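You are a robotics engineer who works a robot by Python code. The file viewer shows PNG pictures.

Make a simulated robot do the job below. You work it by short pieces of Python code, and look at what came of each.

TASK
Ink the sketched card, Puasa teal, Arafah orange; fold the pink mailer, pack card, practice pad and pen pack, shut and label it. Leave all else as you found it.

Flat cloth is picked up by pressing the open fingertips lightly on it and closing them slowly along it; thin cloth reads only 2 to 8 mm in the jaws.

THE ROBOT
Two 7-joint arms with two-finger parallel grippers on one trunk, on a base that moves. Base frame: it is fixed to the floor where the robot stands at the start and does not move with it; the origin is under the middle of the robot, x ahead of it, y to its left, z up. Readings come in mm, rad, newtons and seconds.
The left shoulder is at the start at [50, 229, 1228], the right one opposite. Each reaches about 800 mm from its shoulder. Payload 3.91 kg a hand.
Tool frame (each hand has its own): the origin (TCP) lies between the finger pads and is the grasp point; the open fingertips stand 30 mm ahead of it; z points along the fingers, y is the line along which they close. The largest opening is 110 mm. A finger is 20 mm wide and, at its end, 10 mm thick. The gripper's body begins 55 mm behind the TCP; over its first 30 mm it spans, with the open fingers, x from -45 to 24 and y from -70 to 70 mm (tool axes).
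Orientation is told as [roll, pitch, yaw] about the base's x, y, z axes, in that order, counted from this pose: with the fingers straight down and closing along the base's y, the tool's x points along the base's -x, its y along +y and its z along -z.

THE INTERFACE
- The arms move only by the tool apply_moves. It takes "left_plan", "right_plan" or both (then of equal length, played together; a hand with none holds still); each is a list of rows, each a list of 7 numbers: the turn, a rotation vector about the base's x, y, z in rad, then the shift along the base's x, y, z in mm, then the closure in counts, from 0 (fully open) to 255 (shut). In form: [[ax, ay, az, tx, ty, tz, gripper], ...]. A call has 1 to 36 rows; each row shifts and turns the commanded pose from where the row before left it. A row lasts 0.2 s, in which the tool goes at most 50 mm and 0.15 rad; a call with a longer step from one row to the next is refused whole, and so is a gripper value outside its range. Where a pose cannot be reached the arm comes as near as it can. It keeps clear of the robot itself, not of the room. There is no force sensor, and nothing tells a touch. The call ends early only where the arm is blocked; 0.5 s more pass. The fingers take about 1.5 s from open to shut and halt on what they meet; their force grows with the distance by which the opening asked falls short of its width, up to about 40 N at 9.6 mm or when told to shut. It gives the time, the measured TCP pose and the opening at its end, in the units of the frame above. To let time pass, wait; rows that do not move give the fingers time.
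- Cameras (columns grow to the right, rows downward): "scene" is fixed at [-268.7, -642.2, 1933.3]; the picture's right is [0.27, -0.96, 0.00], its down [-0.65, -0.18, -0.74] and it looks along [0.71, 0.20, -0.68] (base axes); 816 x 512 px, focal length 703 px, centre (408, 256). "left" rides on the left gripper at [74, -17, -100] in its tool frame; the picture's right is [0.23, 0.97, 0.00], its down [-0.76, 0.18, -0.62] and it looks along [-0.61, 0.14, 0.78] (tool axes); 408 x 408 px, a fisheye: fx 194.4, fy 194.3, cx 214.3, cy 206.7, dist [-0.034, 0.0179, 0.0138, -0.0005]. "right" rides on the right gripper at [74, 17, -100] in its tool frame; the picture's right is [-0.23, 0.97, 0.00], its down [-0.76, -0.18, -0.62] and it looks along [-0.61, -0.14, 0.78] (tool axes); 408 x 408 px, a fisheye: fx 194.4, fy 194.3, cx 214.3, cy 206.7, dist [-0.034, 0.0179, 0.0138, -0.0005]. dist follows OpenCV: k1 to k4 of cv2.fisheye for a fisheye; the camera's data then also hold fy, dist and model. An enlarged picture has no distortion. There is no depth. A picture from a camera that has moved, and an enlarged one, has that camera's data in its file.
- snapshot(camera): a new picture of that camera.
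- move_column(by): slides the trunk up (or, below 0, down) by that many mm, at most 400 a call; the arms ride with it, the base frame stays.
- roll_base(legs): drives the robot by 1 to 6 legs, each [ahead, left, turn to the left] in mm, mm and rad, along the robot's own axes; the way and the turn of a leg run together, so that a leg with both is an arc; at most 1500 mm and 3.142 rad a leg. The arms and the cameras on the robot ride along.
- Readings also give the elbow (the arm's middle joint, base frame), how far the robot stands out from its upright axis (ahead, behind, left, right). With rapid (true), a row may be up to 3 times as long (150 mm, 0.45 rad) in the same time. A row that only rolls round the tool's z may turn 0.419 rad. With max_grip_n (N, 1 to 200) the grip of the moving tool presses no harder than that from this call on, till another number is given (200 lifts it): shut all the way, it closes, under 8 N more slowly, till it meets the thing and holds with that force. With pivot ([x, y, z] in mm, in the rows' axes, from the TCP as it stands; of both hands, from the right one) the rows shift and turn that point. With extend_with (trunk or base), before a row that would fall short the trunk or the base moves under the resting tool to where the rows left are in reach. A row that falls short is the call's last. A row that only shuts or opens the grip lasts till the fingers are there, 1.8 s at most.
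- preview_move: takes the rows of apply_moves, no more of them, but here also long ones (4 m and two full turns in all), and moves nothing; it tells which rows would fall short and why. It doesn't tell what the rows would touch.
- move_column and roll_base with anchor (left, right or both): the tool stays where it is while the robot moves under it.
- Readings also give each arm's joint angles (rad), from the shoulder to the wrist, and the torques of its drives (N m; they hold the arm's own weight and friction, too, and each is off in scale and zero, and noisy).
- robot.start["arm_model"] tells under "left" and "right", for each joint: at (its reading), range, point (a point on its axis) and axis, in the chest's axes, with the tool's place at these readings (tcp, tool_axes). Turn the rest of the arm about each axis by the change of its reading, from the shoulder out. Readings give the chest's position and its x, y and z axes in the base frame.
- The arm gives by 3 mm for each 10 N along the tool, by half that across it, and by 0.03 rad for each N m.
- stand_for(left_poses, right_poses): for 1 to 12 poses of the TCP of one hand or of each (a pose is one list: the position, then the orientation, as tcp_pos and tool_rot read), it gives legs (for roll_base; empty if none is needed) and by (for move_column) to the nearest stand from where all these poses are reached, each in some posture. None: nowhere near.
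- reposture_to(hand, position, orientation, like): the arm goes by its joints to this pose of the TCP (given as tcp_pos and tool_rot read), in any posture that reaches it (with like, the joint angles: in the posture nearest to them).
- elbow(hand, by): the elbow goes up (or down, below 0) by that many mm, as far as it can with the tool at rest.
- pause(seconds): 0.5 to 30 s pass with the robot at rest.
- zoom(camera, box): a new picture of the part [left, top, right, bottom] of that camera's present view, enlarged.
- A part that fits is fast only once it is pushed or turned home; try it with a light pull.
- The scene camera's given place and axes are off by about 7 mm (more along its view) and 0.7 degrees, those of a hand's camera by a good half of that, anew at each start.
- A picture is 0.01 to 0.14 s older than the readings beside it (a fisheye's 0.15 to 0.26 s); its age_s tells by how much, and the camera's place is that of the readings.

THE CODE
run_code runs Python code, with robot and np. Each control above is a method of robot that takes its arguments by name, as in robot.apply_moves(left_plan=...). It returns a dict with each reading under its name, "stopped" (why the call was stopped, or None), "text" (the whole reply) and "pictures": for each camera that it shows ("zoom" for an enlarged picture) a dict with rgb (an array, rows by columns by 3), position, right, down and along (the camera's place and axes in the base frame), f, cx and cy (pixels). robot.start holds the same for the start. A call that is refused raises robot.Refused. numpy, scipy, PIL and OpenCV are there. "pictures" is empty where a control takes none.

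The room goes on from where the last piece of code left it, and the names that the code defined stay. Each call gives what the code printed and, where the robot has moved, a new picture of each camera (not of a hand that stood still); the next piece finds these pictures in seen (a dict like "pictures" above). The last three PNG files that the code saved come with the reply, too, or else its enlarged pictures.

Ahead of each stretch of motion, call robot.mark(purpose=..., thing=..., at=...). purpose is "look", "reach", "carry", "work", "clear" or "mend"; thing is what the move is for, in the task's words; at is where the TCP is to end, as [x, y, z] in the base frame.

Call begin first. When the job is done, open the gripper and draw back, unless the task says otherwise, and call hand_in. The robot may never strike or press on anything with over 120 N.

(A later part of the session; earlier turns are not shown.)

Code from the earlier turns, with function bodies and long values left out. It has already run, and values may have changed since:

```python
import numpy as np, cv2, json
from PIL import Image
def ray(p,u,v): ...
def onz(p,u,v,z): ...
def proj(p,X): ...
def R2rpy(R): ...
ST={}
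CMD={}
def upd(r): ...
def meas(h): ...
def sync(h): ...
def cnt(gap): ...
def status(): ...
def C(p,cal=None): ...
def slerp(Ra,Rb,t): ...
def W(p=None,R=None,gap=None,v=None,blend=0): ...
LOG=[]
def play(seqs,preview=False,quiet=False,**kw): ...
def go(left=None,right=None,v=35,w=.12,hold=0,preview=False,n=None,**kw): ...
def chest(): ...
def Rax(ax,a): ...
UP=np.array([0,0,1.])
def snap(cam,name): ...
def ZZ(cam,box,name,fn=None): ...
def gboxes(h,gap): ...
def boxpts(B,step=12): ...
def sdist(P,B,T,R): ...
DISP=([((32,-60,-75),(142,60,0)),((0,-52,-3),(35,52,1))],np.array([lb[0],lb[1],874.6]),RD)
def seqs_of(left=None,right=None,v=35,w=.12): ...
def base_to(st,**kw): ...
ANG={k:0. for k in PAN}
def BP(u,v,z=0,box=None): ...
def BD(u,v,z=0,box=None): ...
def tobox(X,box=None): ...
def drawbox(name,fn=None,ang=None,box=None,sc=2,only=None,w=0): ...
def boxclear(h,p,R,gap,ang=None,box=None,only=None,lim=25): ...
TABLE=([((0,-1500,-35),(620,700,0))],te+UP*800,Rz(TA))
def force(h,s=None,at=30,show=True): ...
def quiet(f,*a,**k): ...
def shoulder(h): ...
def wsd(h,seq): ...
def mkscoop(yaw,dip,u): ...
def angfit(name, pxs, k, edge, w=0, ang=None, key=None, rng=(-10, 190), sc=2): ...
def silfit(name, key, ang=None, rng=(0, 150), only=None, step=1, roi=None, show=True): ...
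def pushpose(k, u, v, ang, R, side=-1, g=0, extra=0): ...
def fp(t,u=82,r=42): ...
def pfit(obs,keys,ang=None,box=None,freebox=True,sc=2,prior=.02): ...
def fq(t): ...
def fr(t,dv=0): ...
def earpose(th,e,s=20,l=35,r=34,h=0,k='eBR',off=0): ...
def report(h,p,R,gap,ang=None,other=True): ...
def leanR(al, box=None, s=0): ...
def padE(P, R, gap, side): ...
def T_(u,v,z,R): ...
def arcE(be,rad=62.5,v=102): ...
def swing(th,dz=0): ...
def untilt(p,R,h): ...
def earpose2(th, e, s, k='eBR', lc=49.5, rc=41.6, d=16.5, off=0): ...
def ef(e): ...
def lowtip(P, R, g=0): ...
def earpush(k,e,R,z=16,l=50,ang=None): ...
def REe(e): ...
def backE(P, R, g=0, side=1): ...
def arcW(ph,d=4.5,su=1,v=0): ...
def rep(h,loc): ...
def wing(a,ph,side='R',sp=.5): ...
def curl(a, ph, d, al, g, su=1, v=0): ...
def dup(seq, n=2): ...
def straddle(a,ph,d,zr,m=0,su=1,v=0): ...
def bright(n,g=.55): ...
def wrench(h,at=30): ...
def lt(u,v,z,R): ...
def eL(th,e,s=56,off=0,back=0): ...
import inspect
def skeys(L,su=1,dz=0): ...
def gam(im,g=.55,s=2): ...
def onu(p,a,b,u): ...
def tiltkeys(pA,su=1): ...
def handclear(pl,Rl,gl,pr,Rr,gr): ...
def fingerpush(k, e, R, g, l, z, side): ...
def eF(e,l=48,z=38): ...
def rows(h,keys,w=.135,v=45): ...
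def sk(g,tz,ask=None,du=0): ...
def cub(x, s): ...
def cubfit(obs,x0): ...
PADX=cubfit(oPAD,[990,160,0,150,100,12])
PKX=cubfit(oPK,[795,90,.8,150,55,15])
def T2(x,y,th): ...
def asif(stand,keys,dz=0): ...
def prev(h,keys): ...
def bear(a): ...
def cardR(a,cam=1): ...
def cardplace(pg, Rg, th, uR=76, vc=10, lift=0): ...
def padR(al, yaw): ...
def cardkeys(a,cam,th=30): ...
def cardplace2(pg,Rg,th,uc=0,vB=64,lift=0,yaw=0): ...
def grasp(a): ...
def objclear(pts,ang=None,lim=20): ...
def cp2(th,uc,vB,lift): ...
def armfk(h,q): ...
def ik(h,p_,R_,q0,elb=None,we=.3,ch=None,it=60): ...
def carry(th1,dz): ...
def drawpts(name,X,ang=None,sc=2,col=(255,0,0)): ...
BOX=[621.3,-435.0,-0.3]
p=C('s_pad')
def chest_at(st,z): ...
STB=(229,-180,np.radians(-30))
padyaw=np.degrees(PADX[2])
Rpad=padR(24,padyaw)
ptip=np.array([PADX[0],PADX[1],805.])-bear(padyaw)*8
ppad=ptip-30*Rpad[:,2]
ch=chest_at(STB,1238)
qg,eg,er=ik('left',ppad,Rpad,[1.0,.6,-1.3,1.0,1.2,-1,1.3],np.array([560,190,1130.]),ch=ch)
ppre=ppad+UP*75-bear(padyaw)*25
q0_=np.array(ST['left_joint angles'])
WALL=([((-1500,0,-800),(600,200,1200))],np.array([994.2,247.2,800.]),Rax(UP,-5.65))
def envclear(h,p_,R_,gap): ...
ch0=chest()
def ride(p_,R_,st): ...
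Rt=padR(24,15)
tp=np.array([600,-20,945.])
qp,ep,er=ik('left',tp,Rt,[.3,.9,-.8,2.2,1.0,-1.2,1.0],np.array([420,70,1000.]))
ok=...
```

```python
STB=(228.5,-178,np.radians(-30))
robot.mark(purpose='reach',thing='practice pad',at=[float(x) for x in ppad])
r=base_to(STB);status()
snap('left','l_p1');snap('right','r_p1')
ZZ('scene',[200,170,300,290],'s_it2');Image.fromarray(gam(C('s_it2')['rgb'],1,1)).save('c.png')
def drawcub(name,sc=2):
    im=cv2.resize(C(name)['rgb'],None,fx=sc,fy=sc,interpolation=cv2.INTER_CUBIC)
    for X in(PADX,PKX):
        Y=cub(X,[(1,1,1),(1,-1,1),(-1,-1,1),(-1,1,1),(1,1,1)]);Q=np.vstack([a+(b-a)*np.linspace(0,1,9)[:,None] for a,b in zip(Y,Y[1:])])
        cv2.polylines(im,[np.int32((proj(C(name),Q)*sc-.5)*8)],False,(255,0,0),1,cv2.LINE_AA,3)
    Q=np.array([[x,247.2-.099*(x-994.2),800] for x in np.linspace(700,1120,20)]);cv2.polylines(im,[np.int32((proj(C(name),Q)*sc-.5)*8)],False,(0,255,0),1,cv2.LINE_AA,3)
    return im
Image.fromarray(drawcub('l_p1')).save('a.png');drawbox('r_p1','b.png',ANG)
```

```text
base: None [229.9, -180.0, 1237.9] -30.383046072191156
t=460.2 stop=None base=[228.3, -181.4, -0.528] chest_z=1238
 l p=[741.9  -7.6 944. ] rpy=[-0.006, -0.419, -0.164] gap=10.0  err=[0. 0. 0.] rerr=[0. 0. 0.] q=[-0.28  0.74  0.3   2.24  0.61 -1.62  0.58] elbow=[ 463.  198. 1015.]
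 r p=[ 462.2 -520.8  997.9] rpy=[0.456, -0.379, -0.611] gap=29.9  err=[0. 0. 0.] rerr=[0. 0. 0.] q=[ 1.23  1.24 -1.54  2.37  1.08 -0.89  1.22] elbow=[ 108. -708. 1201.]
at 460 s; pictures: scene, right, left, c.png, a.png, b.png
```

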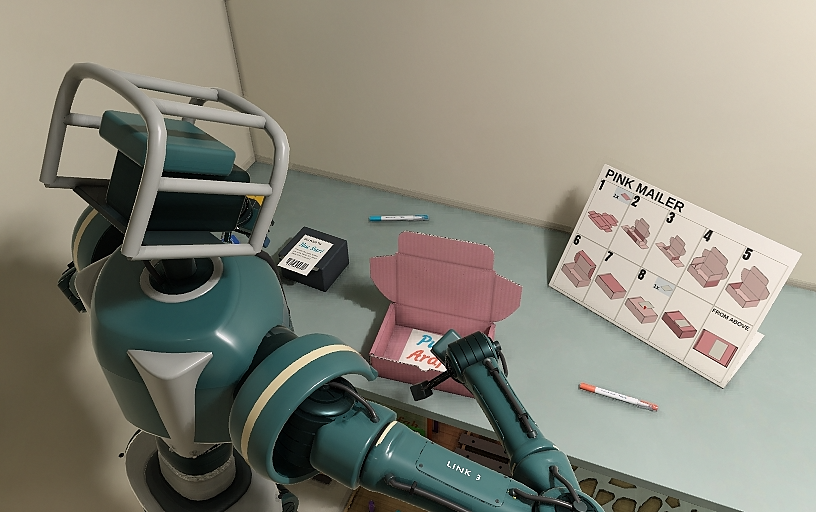

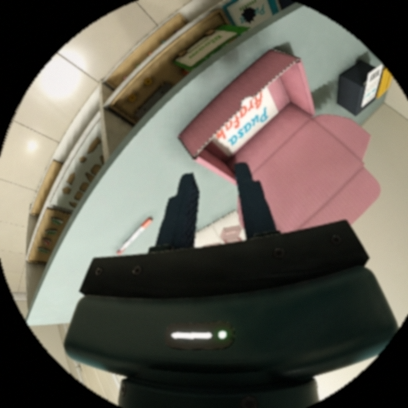

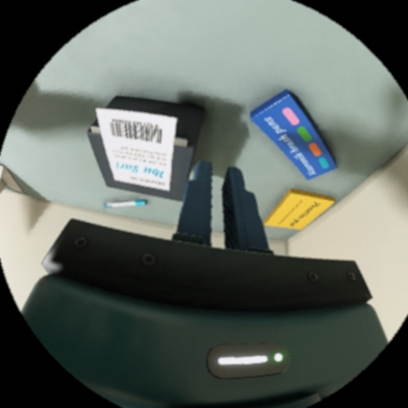

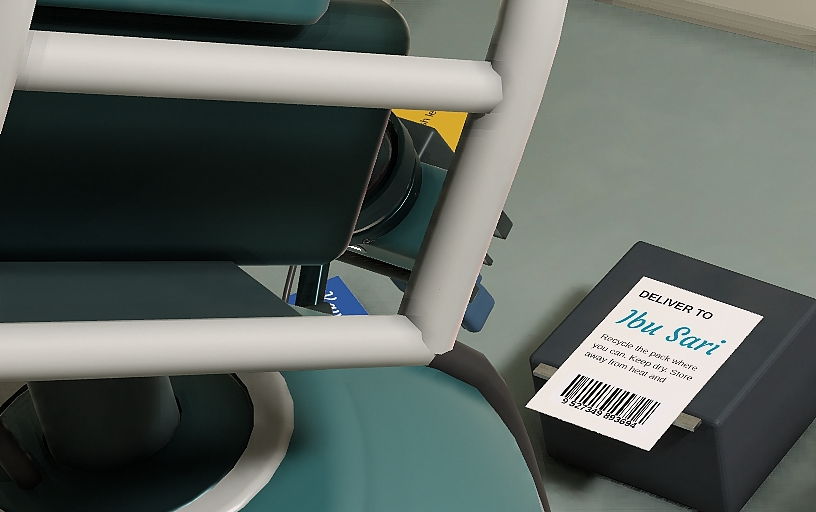

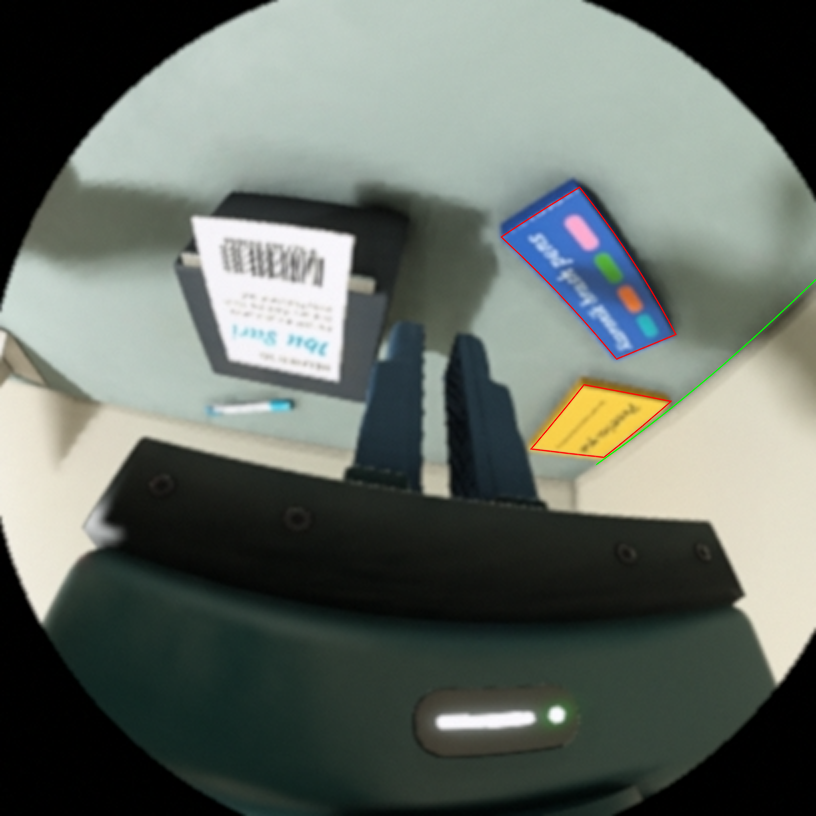

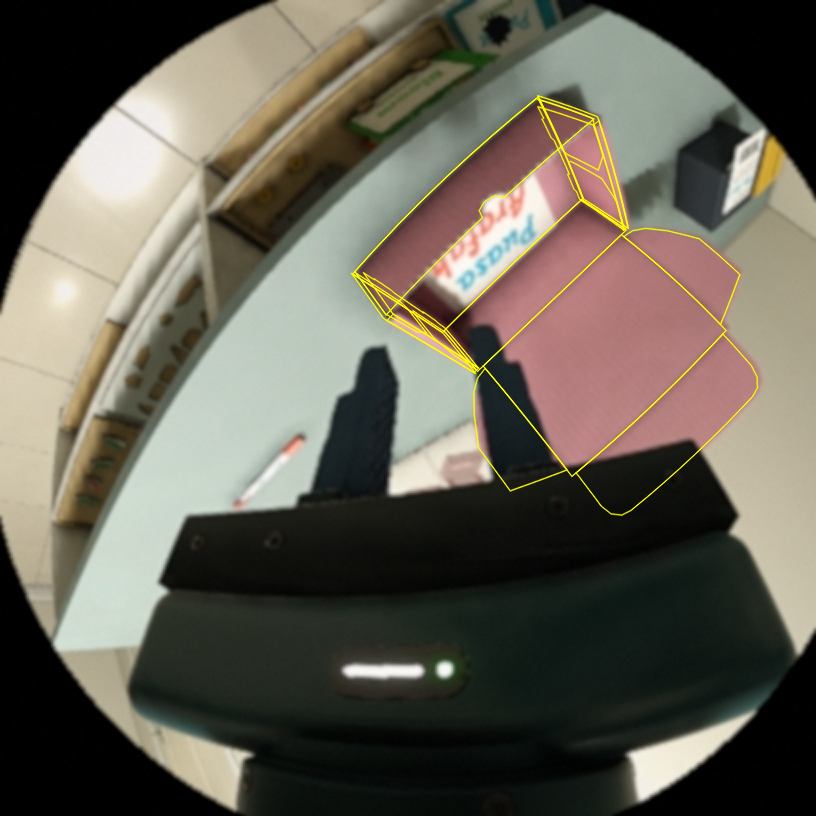

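```python
ZZ('left',[85,90,200,205],'l_lab1');ZZ('left',[240,80,350,190],'l_pk1');ZZ('scene',[265,215,355,295],'s_lab2')
Image.fromarray(gam(C('l_lab1')['rgb'],1)).save('a.png');Image.fromarray(gam(C('s_lab2')['rgb'],1,1)).save('b.png')
CMD['right'][2]=cnt(30)
lf=bear(padyaw+90)
ppre=ppad+UP*34-bear(padyaw)*14-lf*10
wl=[W(np.array([860,105,900.]),slerp(CMD['left'][1],Rpad,.8),110,blend=40),W(ppre,Rpad,110,v=30)]
sq=seqs_of(left=wl,v=42,w=.12)['left']
q=np.array(ST['left_joint angles'])
for p_,R_,c in sq:
    q,e_,er=ik('left',p_,R_,q);print(np.round(p_),envclear('left',p_,R_,110),wsd('left',[(p_,R_,0)]),np.round(q,2),np.round(e_),'elbow-wall',round(sdist(e_[None],*WALL).min()))
r=play({'left':sq+[(ppad,Rpad,0)]},preview=True)
```

```text
[756.   6. 939.] {'tab': 107, 'disp': 32, 'wall': 188} [318] [-0.28  0.74  0.33  2.18  0.63 -1.58  0.54] [ 459.  199. 1017.] elbow-wall 100
[786.  34. 928.] {'tab': 96, 'disp': 22, 'wall': 158} [352] [-0.27  0.76  0.36  2.04  0.66 -1.51  0.47] [ 465.  202. 1021.] elbow-wall 97
[815.  62. 917.] {'tab': 85, 'disp': 38, 'wall': 128} [387] [-0.24  0.79  0.38  1.9   0.69 -1.44  0.39] [ 475.  202. 1026.] elbow-wall 96
[844.  89. 906.] {'tab': 74, 'disp': 65, 'wall': 99} [423] [-0.18  0.82  0.37  1.75  0.72 -1.38  0.32] [ 489.  201. 1031.] elbow-wall 96
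[871. 111. 896.] {'tab': 65, 'disp': 88, 'wall': 75} [456] [-0.11  0.84  0.34  1.59  0.74 -1.32  0.25] [ 506.  197. 1036.] elbow-wall 98
[896. 127. 888.] {'tab': 56, 'disp': 109, 'wall': 56} [485] [-0.01  0.86  0.29  1.44  0.76 -1.27  0.18] [ 524.  190. 1040.] elbow-wall 103
[920. 143. 879.] {'tab': 48, 'disp': 127, 'wall': 39} [514] [ 0.1   0.88  0.23  1.27  0.77 -1.22  0.1 ] [ 544.  181. 1046.] elbow-wall 111
[944. 158. 871.] {'tab': 39, 'disp': 146, 'wall': 21} [543] [ 0.24  0.88  0.16  1.08  0.78 -1.17  0.  ] [ 567.  167. 1052.] elbow-wall 122
[956. 165. 866.] {'tab': 35, 'disp': 155, 'wall': 12} [558] [ 0.32  0.88  0.13  0.97  0.77 -1.14 -0.05] [ 579.  159. 1057.] elbow-wall 129
10 rows; every row is in reach
at 460 s; pictures: scene, a.png, b.png
```

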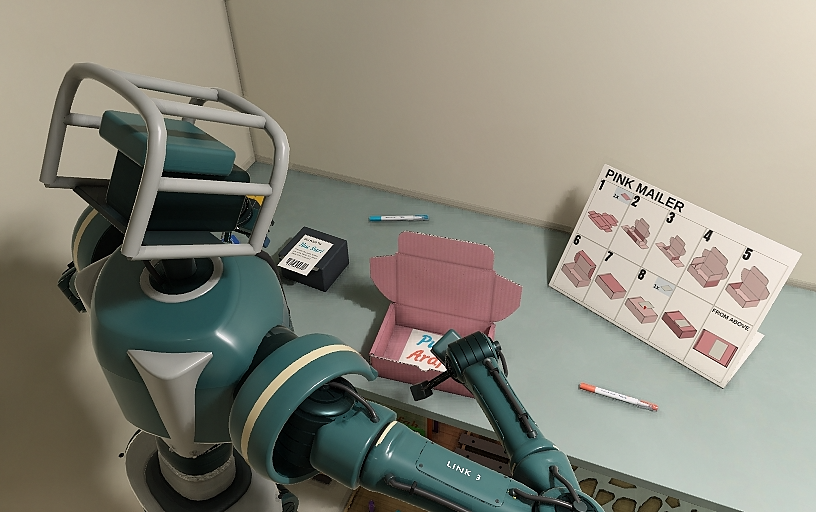

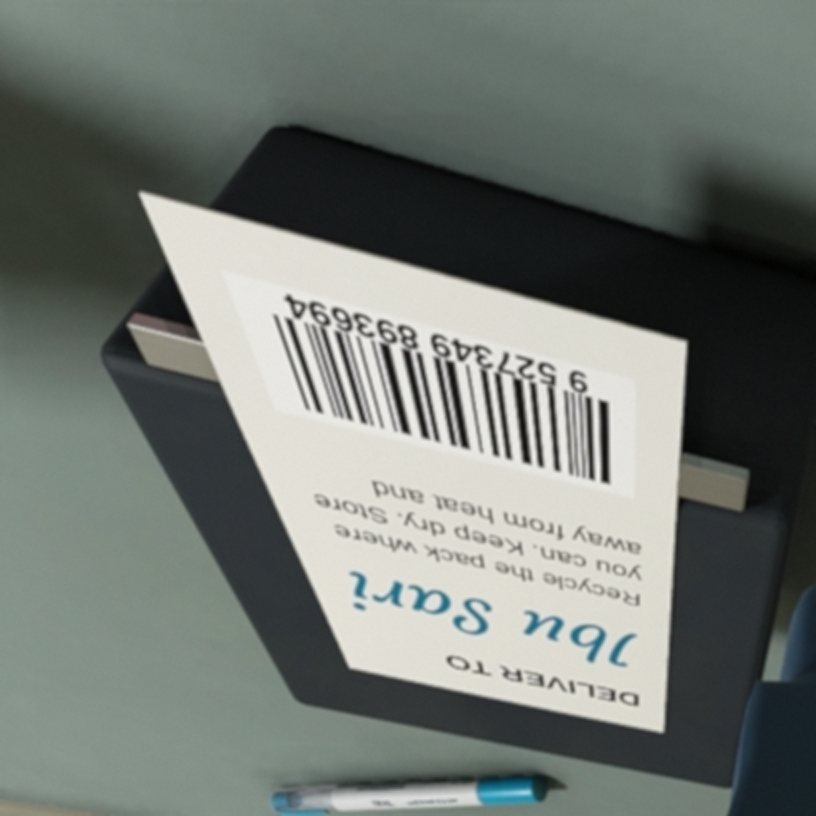

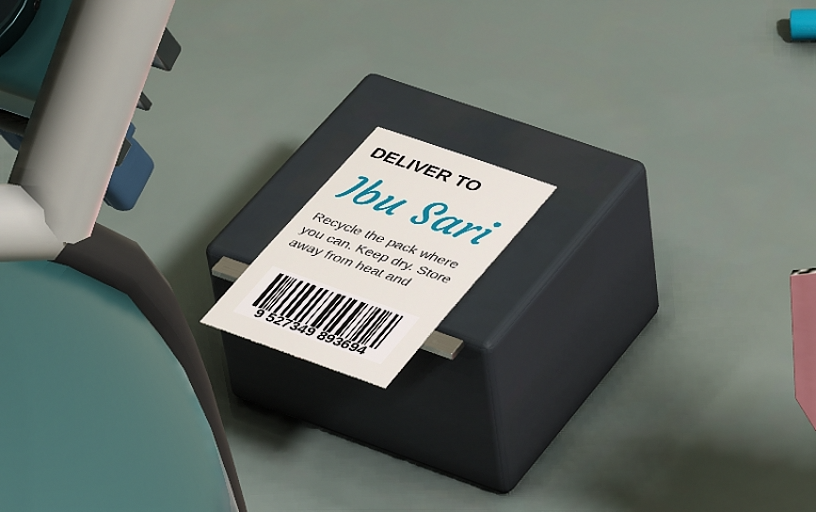

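```python
r=play({'left':sq[:4]},quiet=True);e_=np.array(ST['left_elbow']);dw=sdist(e_[None],*WALL).min();print(e_,dw,ST['stands out'])
snap('left','l_p2')
if dw>80:
    r=play({'left':sq[4:]});e_=np.array(ST['left_elbow']);print(e_,sdist(e_[None],*WALL).min())
    snap('left','l_p3');Image.fromarray(drawcub('l_p3')).save('a.png')
```

```text
[ 486.3  197.9 1030.1] 99.06394077107964 [442.0, 295.0, 611.0, 576.0]
t=463.0 stop=None base=[228.1, -181.8, -0.527] chest_z=1238
 l p=[958.  164.7 869.8] rpy=[0.005, -0.419, -0.059] gap=109.7  err=[ 1.7 -0.6  3.4] rerr=[ 0.005 -0.     0.   ] q=[ 0.33  0.87  0.13  0.97  0.76 -1.15 -0.06] elbow=[ 578.  159. 1058.]
 r p=[ 463.6 -520.2  996.7] rpy=[0.456, -0.379, -0.611] gap=29.9  err=[ 1.4  0.6 -1.2] rerr=[0. 0. 0.] q=[ 1.23  1.24 -1.54  2.37  1.08 -0.89  1.22] elbow=[ 110. -710. 1198.]
[ 578.4  159.2 1058.5] 128.50856044155378
at 463 s; pictures: scene, left, a.png
```

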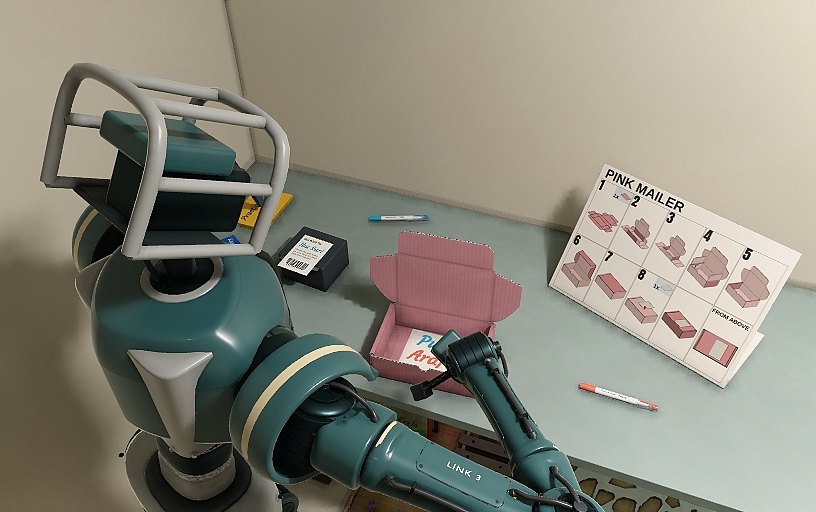

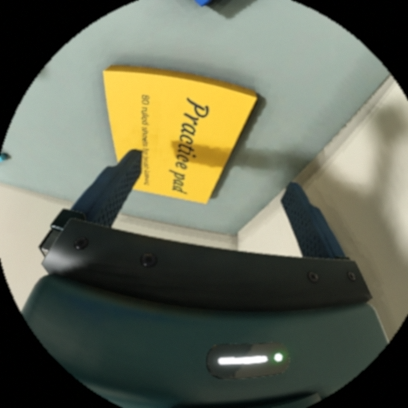

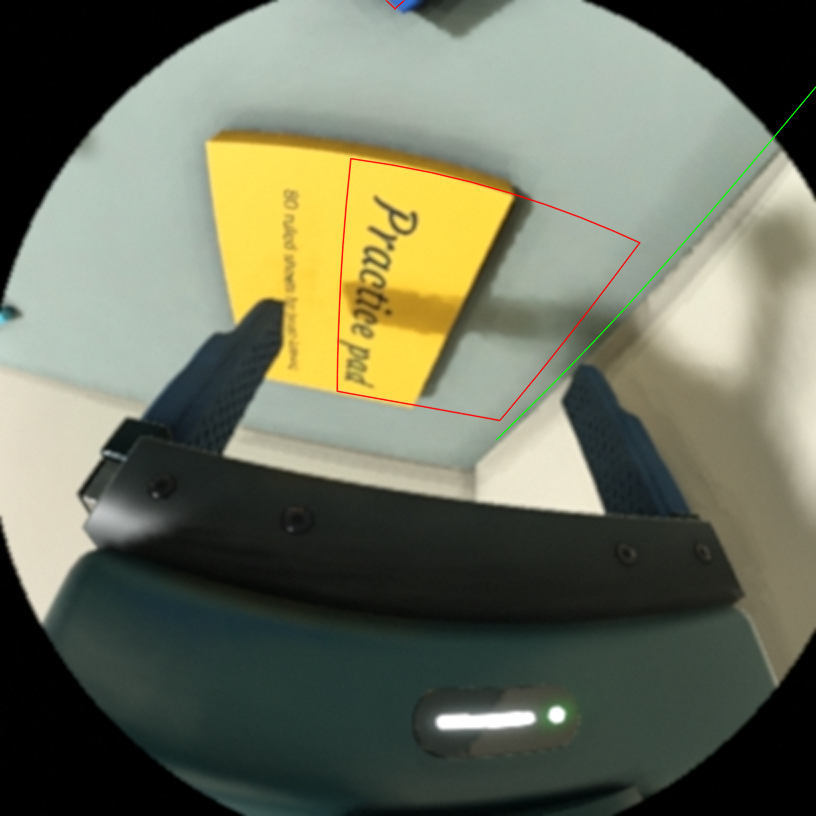

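```python
Image.fromarray(drawcub('l_p2')).save('a.png')
snap('left','l_p4');Image.fromarray(drawcub('l_p4')).save('b.png')
ZZ('scene',[215,180,305,255],'s_pad2');Image.fromarray(drawcub('s_pad2',1)).save('c.png')
for s,c in LOG[-3:]: print(s['clock'],s['left_tcp_pos'],s['left_finger_gap'])
force('left')
```

```text
454.2 [559.1, -349.8, 903.0] 10.0
461.6 [845.0, 87.6, 904.4] 109.7
463.0 [958.0, 164.7, 869.8] 109.7
left force on hand (box u,v,z) [ 1.4 -1.   0.6] dtau [ 0.97  1.32 -0.34 -1.18 -0.14  0.13 -0.  ]
at 463 s; pictures: a.png, b.png, c.png
```

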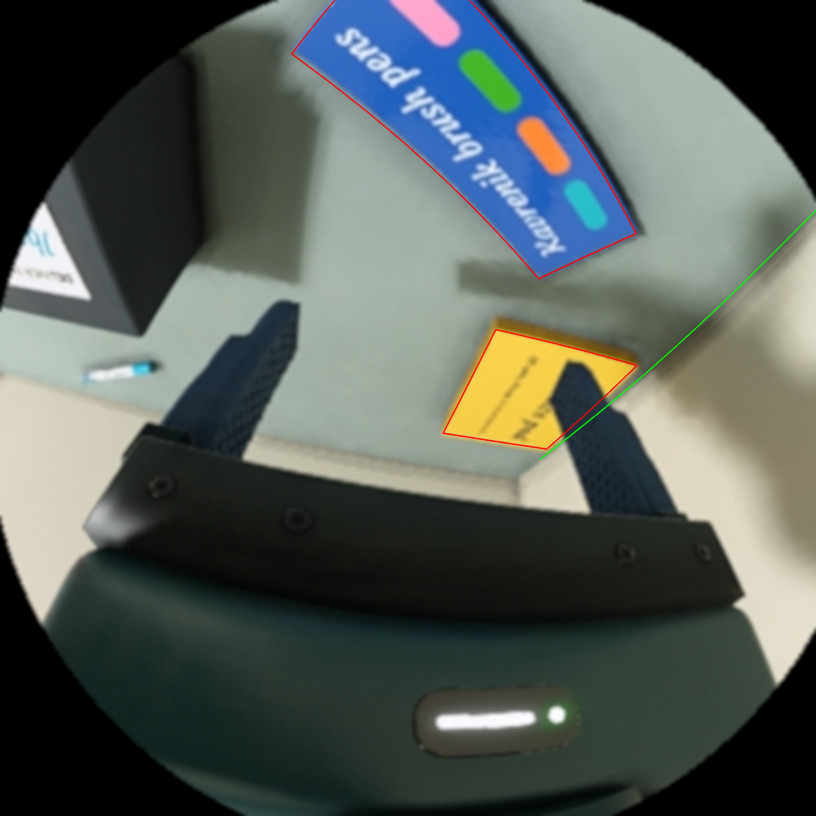

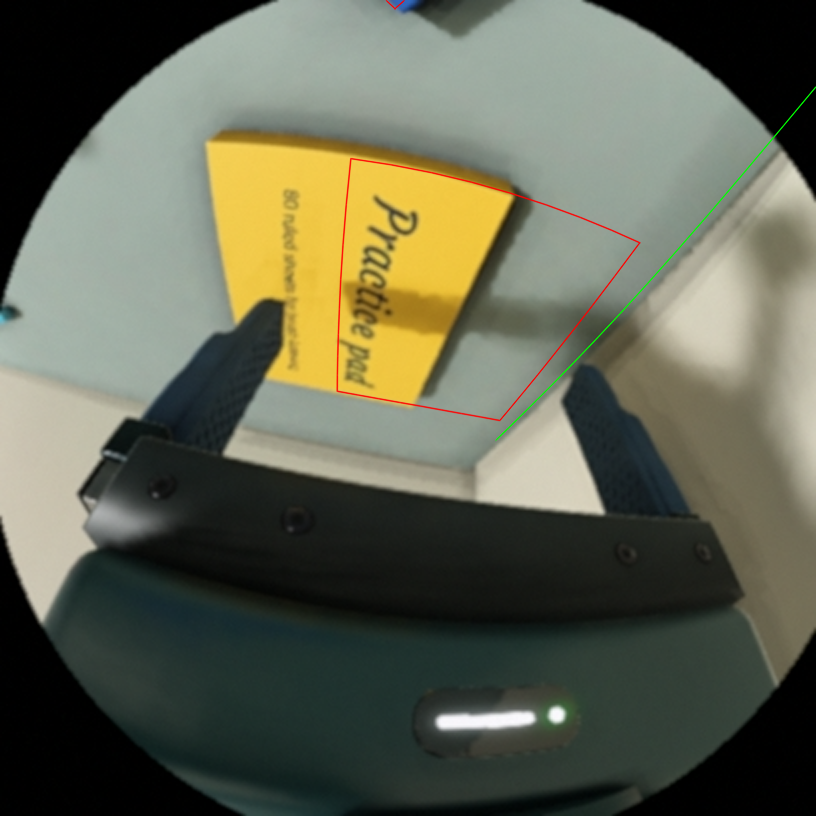

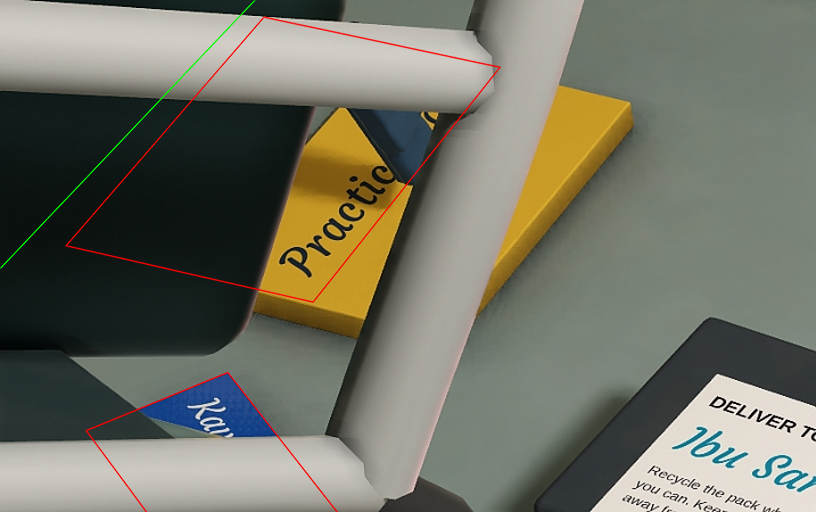

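```python
ZZ('left',[85,50,175,140],'l_pa');ZZ('left',[195,70,285,160],'l_pb');ZZ('left',[115,135,225,215],'l_pc')
for i,n in enumerate(['l_pa','l_pb','l_pc']): Image.fromarray(gam(C(n)['rgb'],1)).save('abc'[i]+'.png')
```

```text
at 463 s; pictures: a.png, b.png, c.png
```

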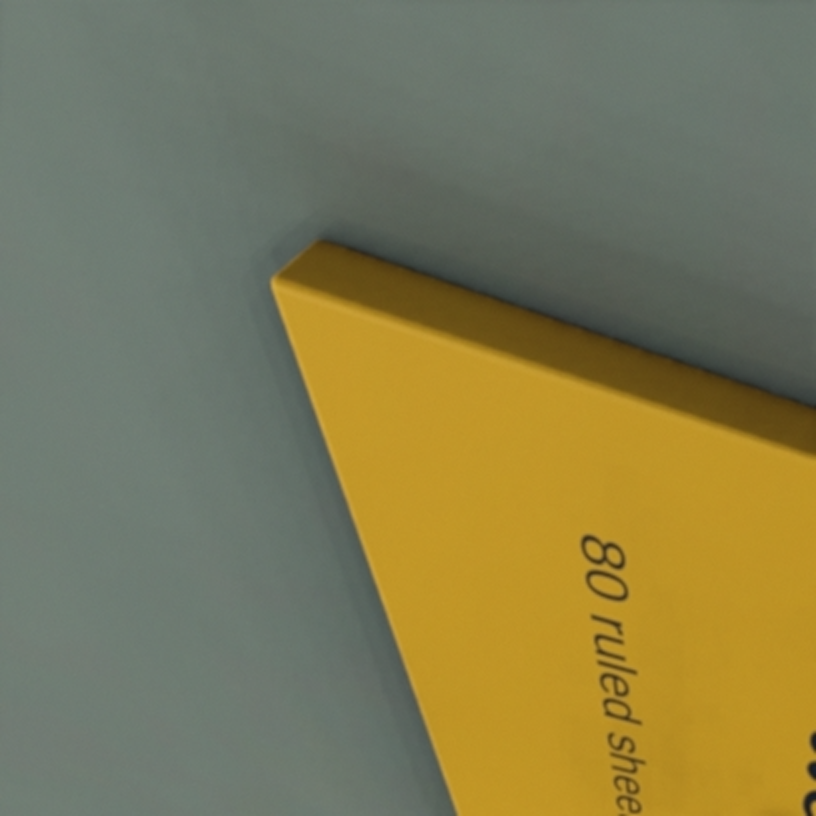

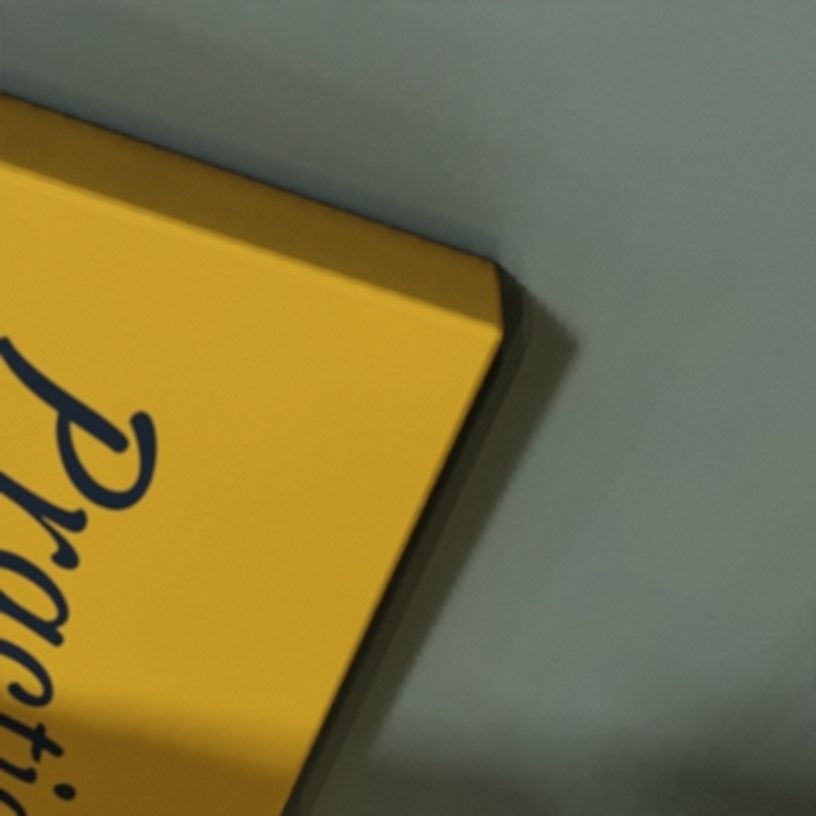

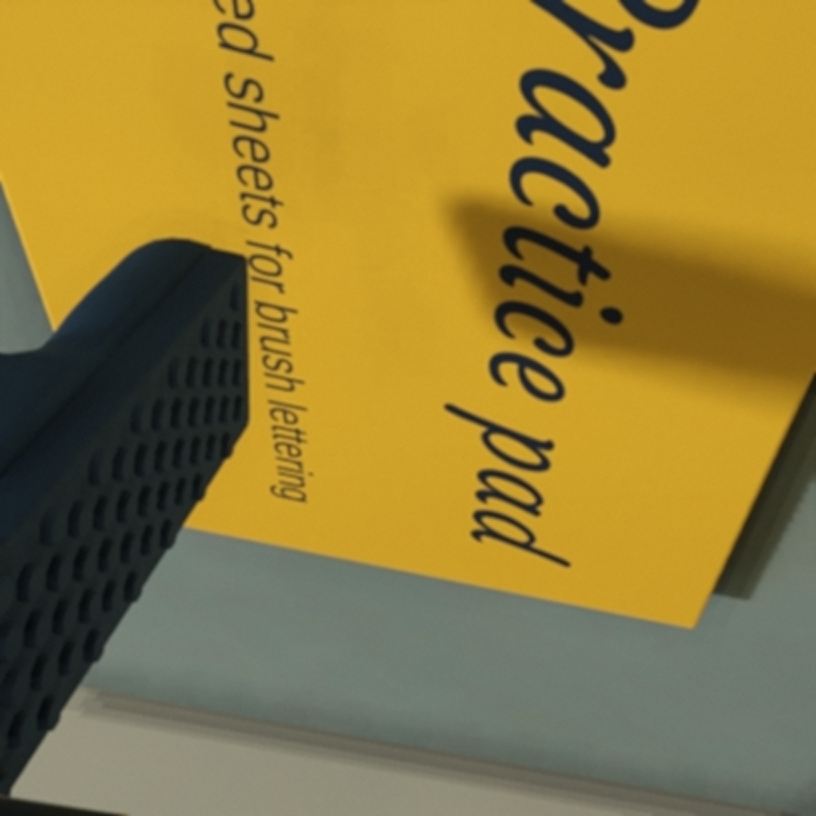

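```python
o2=[('l_pa',(270.5/2,280/2),(-1,-1,1)),('l_pa',(321/2,239/2),(-1,-1,0)),('l_pb',(504/2,332/2),(-1,1,1)),('l_pb',(496/2,261/2),(-1,1,0)),('l_pc',(694/2,629/2),(1,1,1))]
PADX2=cubfit(o2,[989,118,-.06,150,104,10.5])
for n,a,b in (('l_pa',457,814),('l_pc',2,185),('l_pc',52,330),('l_pb',281,814),('l_pc',815,372)):
    X=onz(C(n),a/2,b/2,800+PADX2[5]);print(n,np.round(X,1),round((X[:2]-PADX2[:2])@bear(np.degrees(PADX2[2])+90)[:2],1))
pT,RT=meas('left');p=C('l_pc')
for a,b in((247,257),(248,425)):
    o,d=ray(p,a/2,b/2);o=RT.T@(o-pT);d=RT.T@d;print('finger corner in tool',np.round(o+d*(30-o[2])/d[2],1))
print(np.round(p['T']-pT,1))
```

```text
[986.9 119.9] -5.4 [151.2 104.4  11.7] res [ 0.5  0.3 -0.5 -0.4 -1.   0.2  1.  -0.2 -0.  -0. ]
l_pa [981.4  67.4 811.7] -52.8
l_pc [980.2  67.6 811.7] -52.7
l_pc [1007.5   64.7  811.7] -53.0
l_pb [981.8 173.2 811.7] 52.6
l_pc [988.8 172.3 811.7] 52.4
finger corner in tool [ 11.4 -56.   30. ]
finger corner in tool [ -8.  -56.1  30. ]
[-0.7 -0.1 -1.1]
at 463 s; pictures: none, as the robot has not moved
```

```python
PADX=PADX2.copy();PADX[3:]=150,105,11.
padyaw=np.degrees(PADX[2]);Rpad=padR(24,padyaw);ptip=np.array([PADX[0],PADX[1],805.])-bear(padyaw)*7;ppad=ptip-30*Rpad[:,2];lf=bear(padyaw+90)
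ph=ppad+UP*14
robot.mark(purpose='reach',thing='practice pad',at=[float(x) for x in ppad])
r=go(left=[W(ph+UP*10+lf*4,Rpad,110,v=24,blend=8),W(ph,Rpad,110,v=10)],v=24)
snap('left','l_p5');Image.fromarray(drawcub('l_p5')).save('c.png')
ZZ('left',[105,120,175,190],'l_pd');ZZ('left',[255,150,325,220],'l_pe')
pT,RT=meas('left')
for i,n in enumerate(['l_pd','l_pe']):
    im=drawcub(n)
    for s in(-1,1):
        for x in(-10,10):
            P=pT+RT@np.array([x,s*55,30]);Q=np.array([P,[P[0],P[1],811]]);cv2.polylines(im,[np.int32((proj(C(n),Q)*2-.5)*8)],False,(0,255,255),1,cv2.LINE_AA,3)
    Image.fromarray(im).save('ab'[i]+'.png')
print('lateral offset',(pT+30*RT[:,2]-np.r_[PADX[:2],0])@lf)
```

```text
t=464.0 stop=None base=[228.1, -181.8, -0.527] chest_z=1238
 l p=[968.5 120.6 846.9] rpy=[0.008, -0.421, -0.093] gap=109.7  err=[ 0.7 -1.1  0.5] rerr=[ 0.007 -0.003  0.005] q=[ 0.41  0.8   0.05  0.93  0.7  -1.11 -0.04] elbow=[ 592.  130. 1048.]
 r p=[ 463.5 -520.1  996.8] rpy=[0.455, -0.38, -0.61] gap=29.9  err=[ 1.3  0.7 -1.1] rerr=[-0.001 -0.     0.001] q=[ 1.23  1.24 -1.54  2.37  1.08 -0.89  1.22] elbow=[ 110. -710. 1198.]
lateral offset -0.776364880034188
at 464 s; pictures: scene, left, c.png, a.png, b.png
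```

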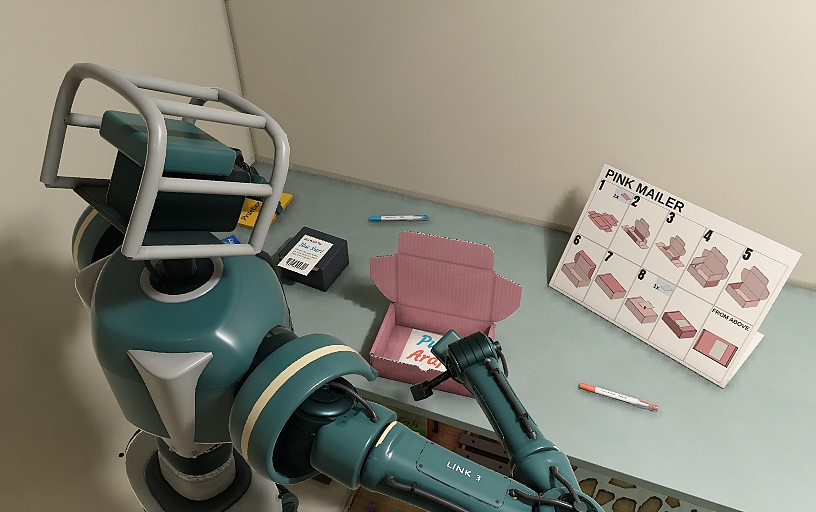

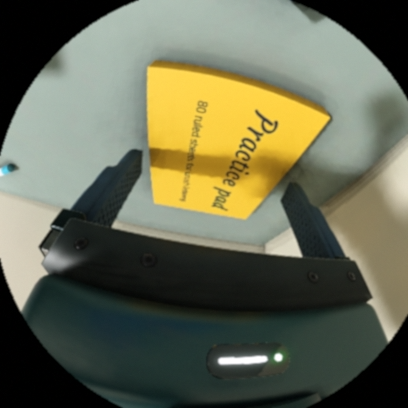

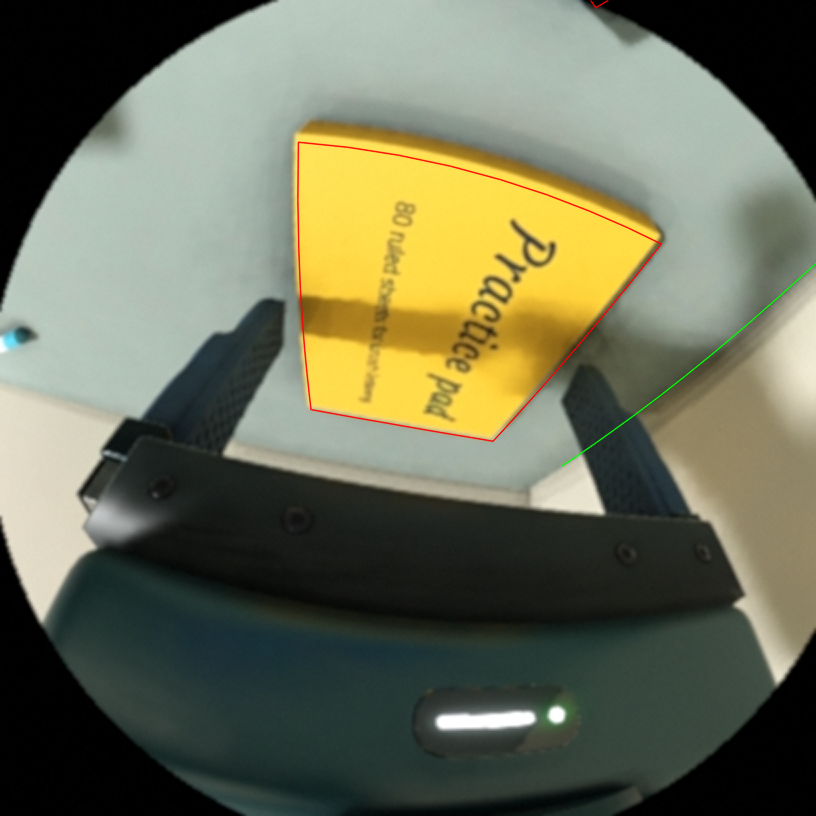

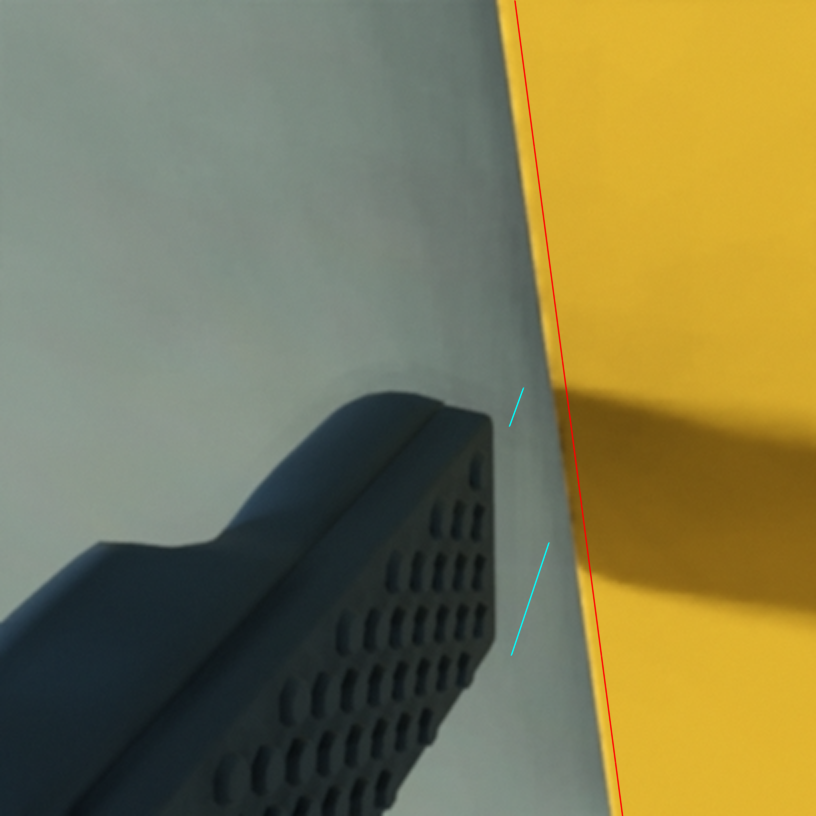

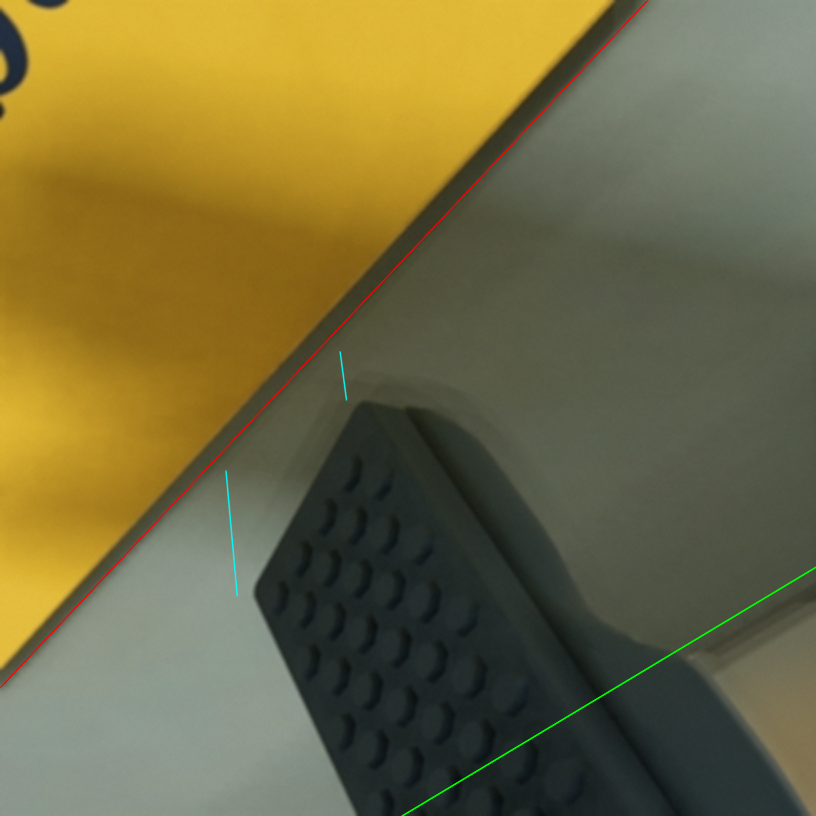

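```python
r=play({'left':[(ppad+UP*9,Rpad,0.),(ppad+UP*3,Rpad,0.),(ppad-UP*.3,Rpad,0.)]},quiet=True);F=force('left');print(np.round(meas('left')[0]-ppad,1))
if F[2]<6 and meas('left')[0][2]-ppad[2]<2.5:
    r=play({'left':[(CMD['left'][0],Rpad,cnt(92))]},max_grip_n=35);GPAD=meas('left');print('gap',ST['left_finger_gap'])
    if ST['left_finger_gap']>99:
        tg=ppad+UP*45-bear(padyaw)*20
        robot.mark(purpose='carry',thing='practice pad',at=[float(x) for x in BP(-19,0,36)])
        r=go(left=[W(ppad+UP*12,Rpad,92,v=12,blend=5),W(tg,Rpad,92)],v=25)
        snap('left','l_p6');Image.fromarray(gam(C('l_p6')['rgb'],1)).save('a.png');force('left')
        ZZ('scene',[215,180,305,255],'s_pad3');Image.fromarray(gam(C('s_pad3')['rgb'],1,1)).save('b.png')
```

```text
left force on hand (box u,v,z) [ 1.  -1.3  1. ] dtau [ 1.14  0.89 -0.22 -1.19 -0.07  0.13 -0.04]
[ 0.4 -0.5 -0.7]
t=465.7 stop=None base=[228.1, -181.8, -0.527] chest_z=1238
 l p=[968.3 121.1 831.7] rpy=[0.005, -0.419, -0.092] gap=104.3  err=[ 0.5 -0.6 -0.4] rerr=[ 0.005 -0.001  0.005] q=[ 0.42  0.78  0.04  0.87  0.7  -1.07 -0.06] elbow=[ 592.  124. 1045.]
 r p=[ 463.5 -520.2  996.7] rpy=[0.455, -0.379, -0.611] gap=29.9  err=[ 1.3  0.6 -1.2] rerr=[-0.001  0.001 -0.   ] q=[ 1.23  1.24 -1.54  2.37  1.08 -0.89  1.22] elbow=[ 110. -710. 1198.]
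gap 104.3
t=466.8 stop=None base=[228.1, -181.8, -0.527] chest_z=1238
 l p=[946.7 123.1 877. ] rpy=[0.004, -0.417, -0.094] gap=104.3  err=[-1.2 -0.5 -0.4] rerr=[0.004 0.002 0.003] q=[ 0.28  0.85  0.12  1.14  0.73 -1.21  0.04] elbow=[ 572.  155. 1047.]
 r p=[ 463.6 -520.2  996.7] rpy=[0.455, -0.379, -0.611] gap=29.9  err=[ 1.4  0.6 -1.2] rerr=[-0.001  0.001 -0.   ] q=[ 1.23  1.24 -1.54  2.37  1.08 -0.89  1.22] elbow=[ 110. -710. 1198.]
left force on hand (box u,v,z) [ 0.3 -2.   0.4] dtau [ 2.51  1.11 -0.43 -1.06  0.05  0.27 -0.09]
at 467 s; pictures: scene, left, a.png, b.png
```

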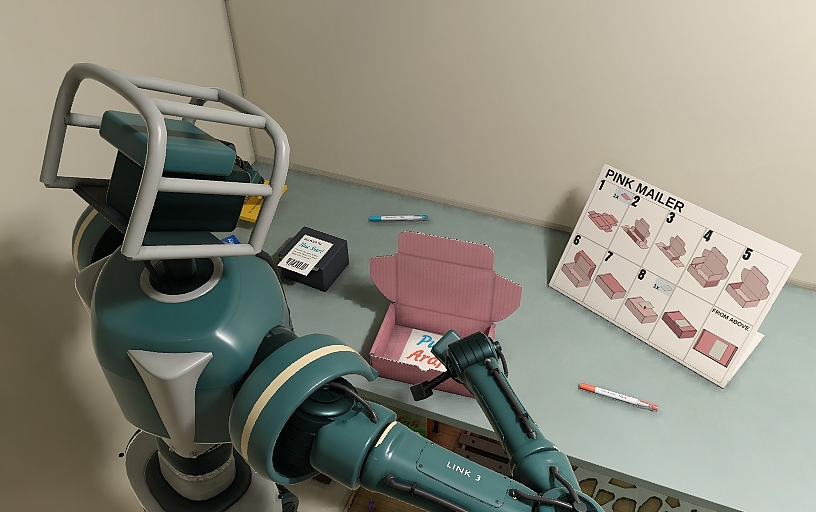

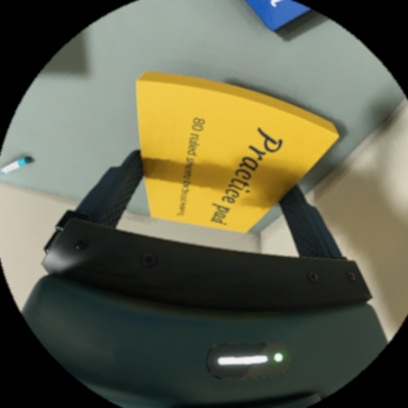

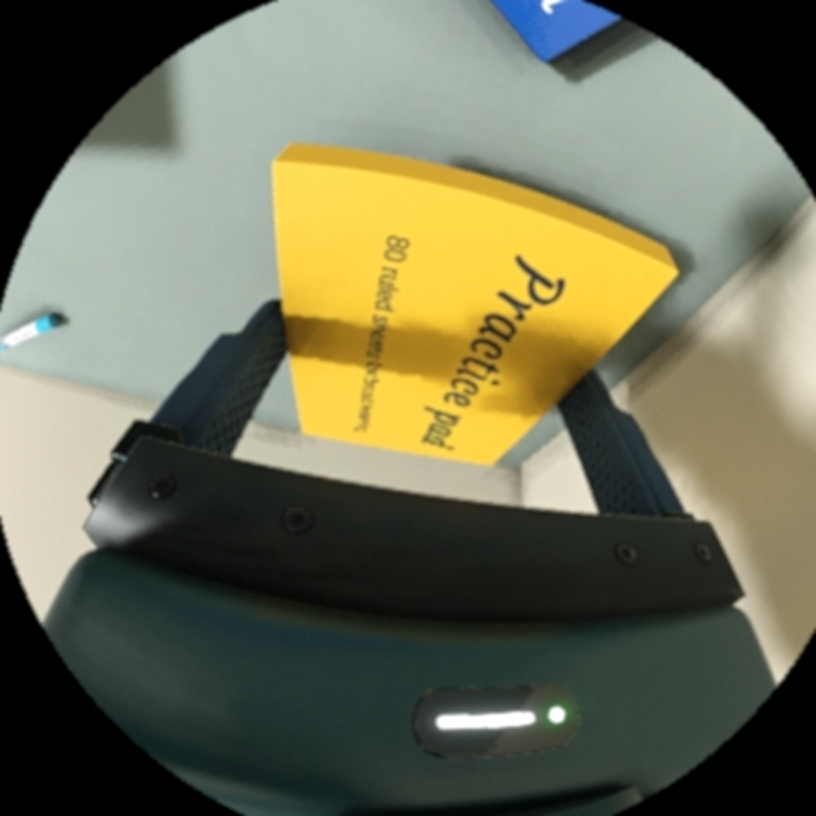

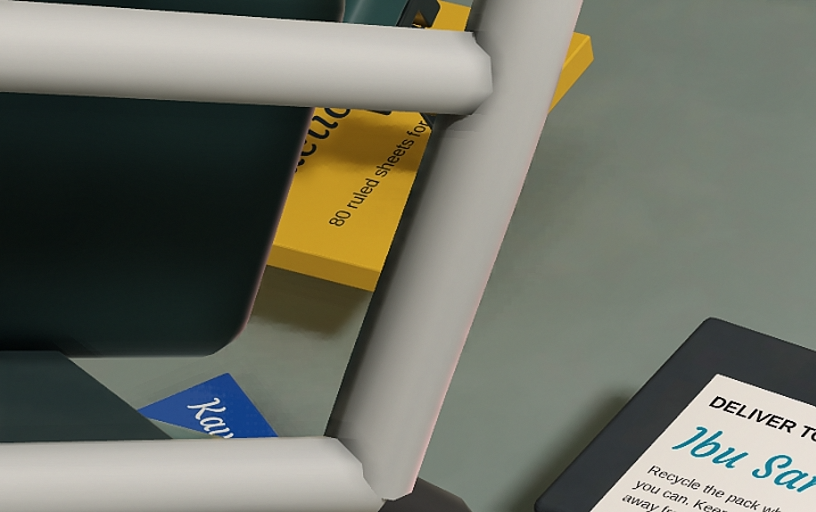

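```python
def cubpts(X,step=8):
    g=lambda L:np.linspace(-1,1,int(L/step)+2)
    S_=np.array([[a,b,c] for a in g(X[3]) for b in g(X[4]) for c in(0,1)]);return cub(X,S_)
def held(X,G): return (cubpts(X)-G[0])@G[1]
def objpose(X,G,u,v,z,yaw=0):
    # hand pose that puts the cuboid's bottom centre at box (u,v,z), long axis along +u
    M=Rax(UP,BOX[2]-90+yaw-np.degrees(X[2]));c_=np.array([X[0],X[1],800.]);return BP(u,v,z)+M@(G[0]-c_),M@G[1]
print(np.round(BD(1,0,0),3))
PPT=held(PADX,GPAD)
pf,Rf=objpose(PADX,GPAD,2,0,4.0)
def simpath(h,sq,pts=None,gap=None):
    q=np.array(ST[h+'_joint angles'])
    for p_,R_,c in sq:
        q,e_,er=ik(h,p_,R_,q);g=gap if gap is not None else 110*(1-c/255)
        s=[np.round(tobox(p_)),wsd(h,[(p_,R_,0)])[0],envclear(h,p_,R_,g),'elb',round(sdist(e_[None],*WALL).min()),boxclear(h,p_,R_,g,lim=15),'oth',report(h,p_,R_,g)['oth']]
        if pts is not None:
            P=pts@R_.T+p_;s+=['OBJ z',round(P[:,2].min()-800),'disp',round(sdist(P,*DISP).min()),objclear(P,lim=15)]
        print(*s)
p1,R1=objpose(PADX,GPAD,-380,170,102,55);p2,R2=objpose(PADX,GPAD,-190,-14,98,10);p3,R3=objpose(PADX,GPAD,2,-8,90);p4,R4=objpose(PADX,GPAD,2,-1,76)
wl=[W(CMD['left'][0]+np.array([-60,-20,52]),slerp(CMD['left'][1],R1,.3),92,blend=40),W(p1,R1,blend=80),W(p2,R2,blend=60),W(p3,R3,blend=12),W(p4,R4,v=15)]
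sq=seqs_of(left=wl,v=45,w=.13)['left'];simpath('left',sq,PPT,105)
r=play({'left':sq+[(pf,Rf,cnt(92))]},preview=True)
```

```text
[-0.005 -1.     0.   ]
[-555.  308.   91.] 516 {'tab': 60, 'disp': 110, 'wall': 63} elb 120 {} oth 660 OBJ z 59 disp 123 {}
[-541.  275.  118.] 477 {'tab': 86, 'disp': 96, 'wall': 77} elb 100 {} oth 642 OBJ z 86 disp 106 {}
[-513.  244.  130.] 441 {'tab': 98, 'disp': 67, 'wall': 106} elb 92 {} oth 608 OBJ z 98 disp 72 {}
[-478.  218.  131.] 412 {'tab': 100, 'disp': 35, 'wall': 137} elb 93 {} oth 566 OBJ z 99 disp 32 {}
[-442.  192.  132.] 385 {'tab': 100, 'disp': 26, 'wall': 165} elb 95 {} oth 524 OBJ z 100 disp 26 {}
[-407.  165.  133.] 361 {'tab': 101, 'disp': 25, 'wall': 192} elb 98 {} oth 483 OBJ z 101 disp 26 {}
[-374.  137.  133.] 338 {'tab': 101, 'disp': 26, 'wall': 218} elb 101 {} oth 441 OBJ z 101 disp 26 {}
[-341.  108.  133.] 319 {'tab': 101, 'disp': 26, 'wall': 244} elb 106 {} oth 401 OBJ z 101 disp 25 {}
[-311.   80.  132.] 304 {'tab': 100, 'disp': 25, 'wall': 268} elb 113 {} oth 363 OBJ z 100 disp 25 {}
[-282.   52.  131.] 292 {'tab': 100, 'disp': 24, 'wall': 294} elb 125 {} oth 328 OBJ z 100 disp 24 {}
[-253.   24.  131.] 284 {'tab': 99, 'disp': 38, 'wall': 322} elb 141 {} oth 295 OBJ z 99 disp 38 {}
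[-218.   -1.  130.] 285 {'tab': 98, 'disp': 79, 'wall': 357} elb 167 {} oth 258 OBJ z 98 disp 63 {'dL': 0.8}
[-176.  -14.  128.] 303 {'tab': 97, 'disp': 122, 'wall': 400} elb 206 {} oth 219 OBJ z 97 disp 90 {}
[-132.  -14.  127.] 332 {'tab': 95, 'disp': 155, 'wall': 442} elb 249 {} oth 183 OBJ z 95 disp 124 {}
[-88. -12. 125.] 366 {'tab': 93, 'disp': 165, 'wall': 485} elb 290 {} oth 146 OBJ z 93 disp 163 {}
[-44. -10. 123.] 401 {'tab': 91, 'disp': 186, 'wall': 528} elb 330 {} oth 111 OBJ z 91 disp 203 {}
[-17.  -5. 114.] 429 {'tab': 83, 'disp': 198, 'wall': 554} elb 352 {'lid': 11.9} oth 91 OBJ z 83 disp 226 {}
[-17.  -2. 108.] 433 {'tab': 76, 'disp': 194, 'wall': 554} elb 351 {'front': 12.2, 'back': 14.5, 'lid': 8.1} oth 93 OBJ z 76 disp 225 {}
19 rows; every row is in reach
at 467 s; pictures: scene
```

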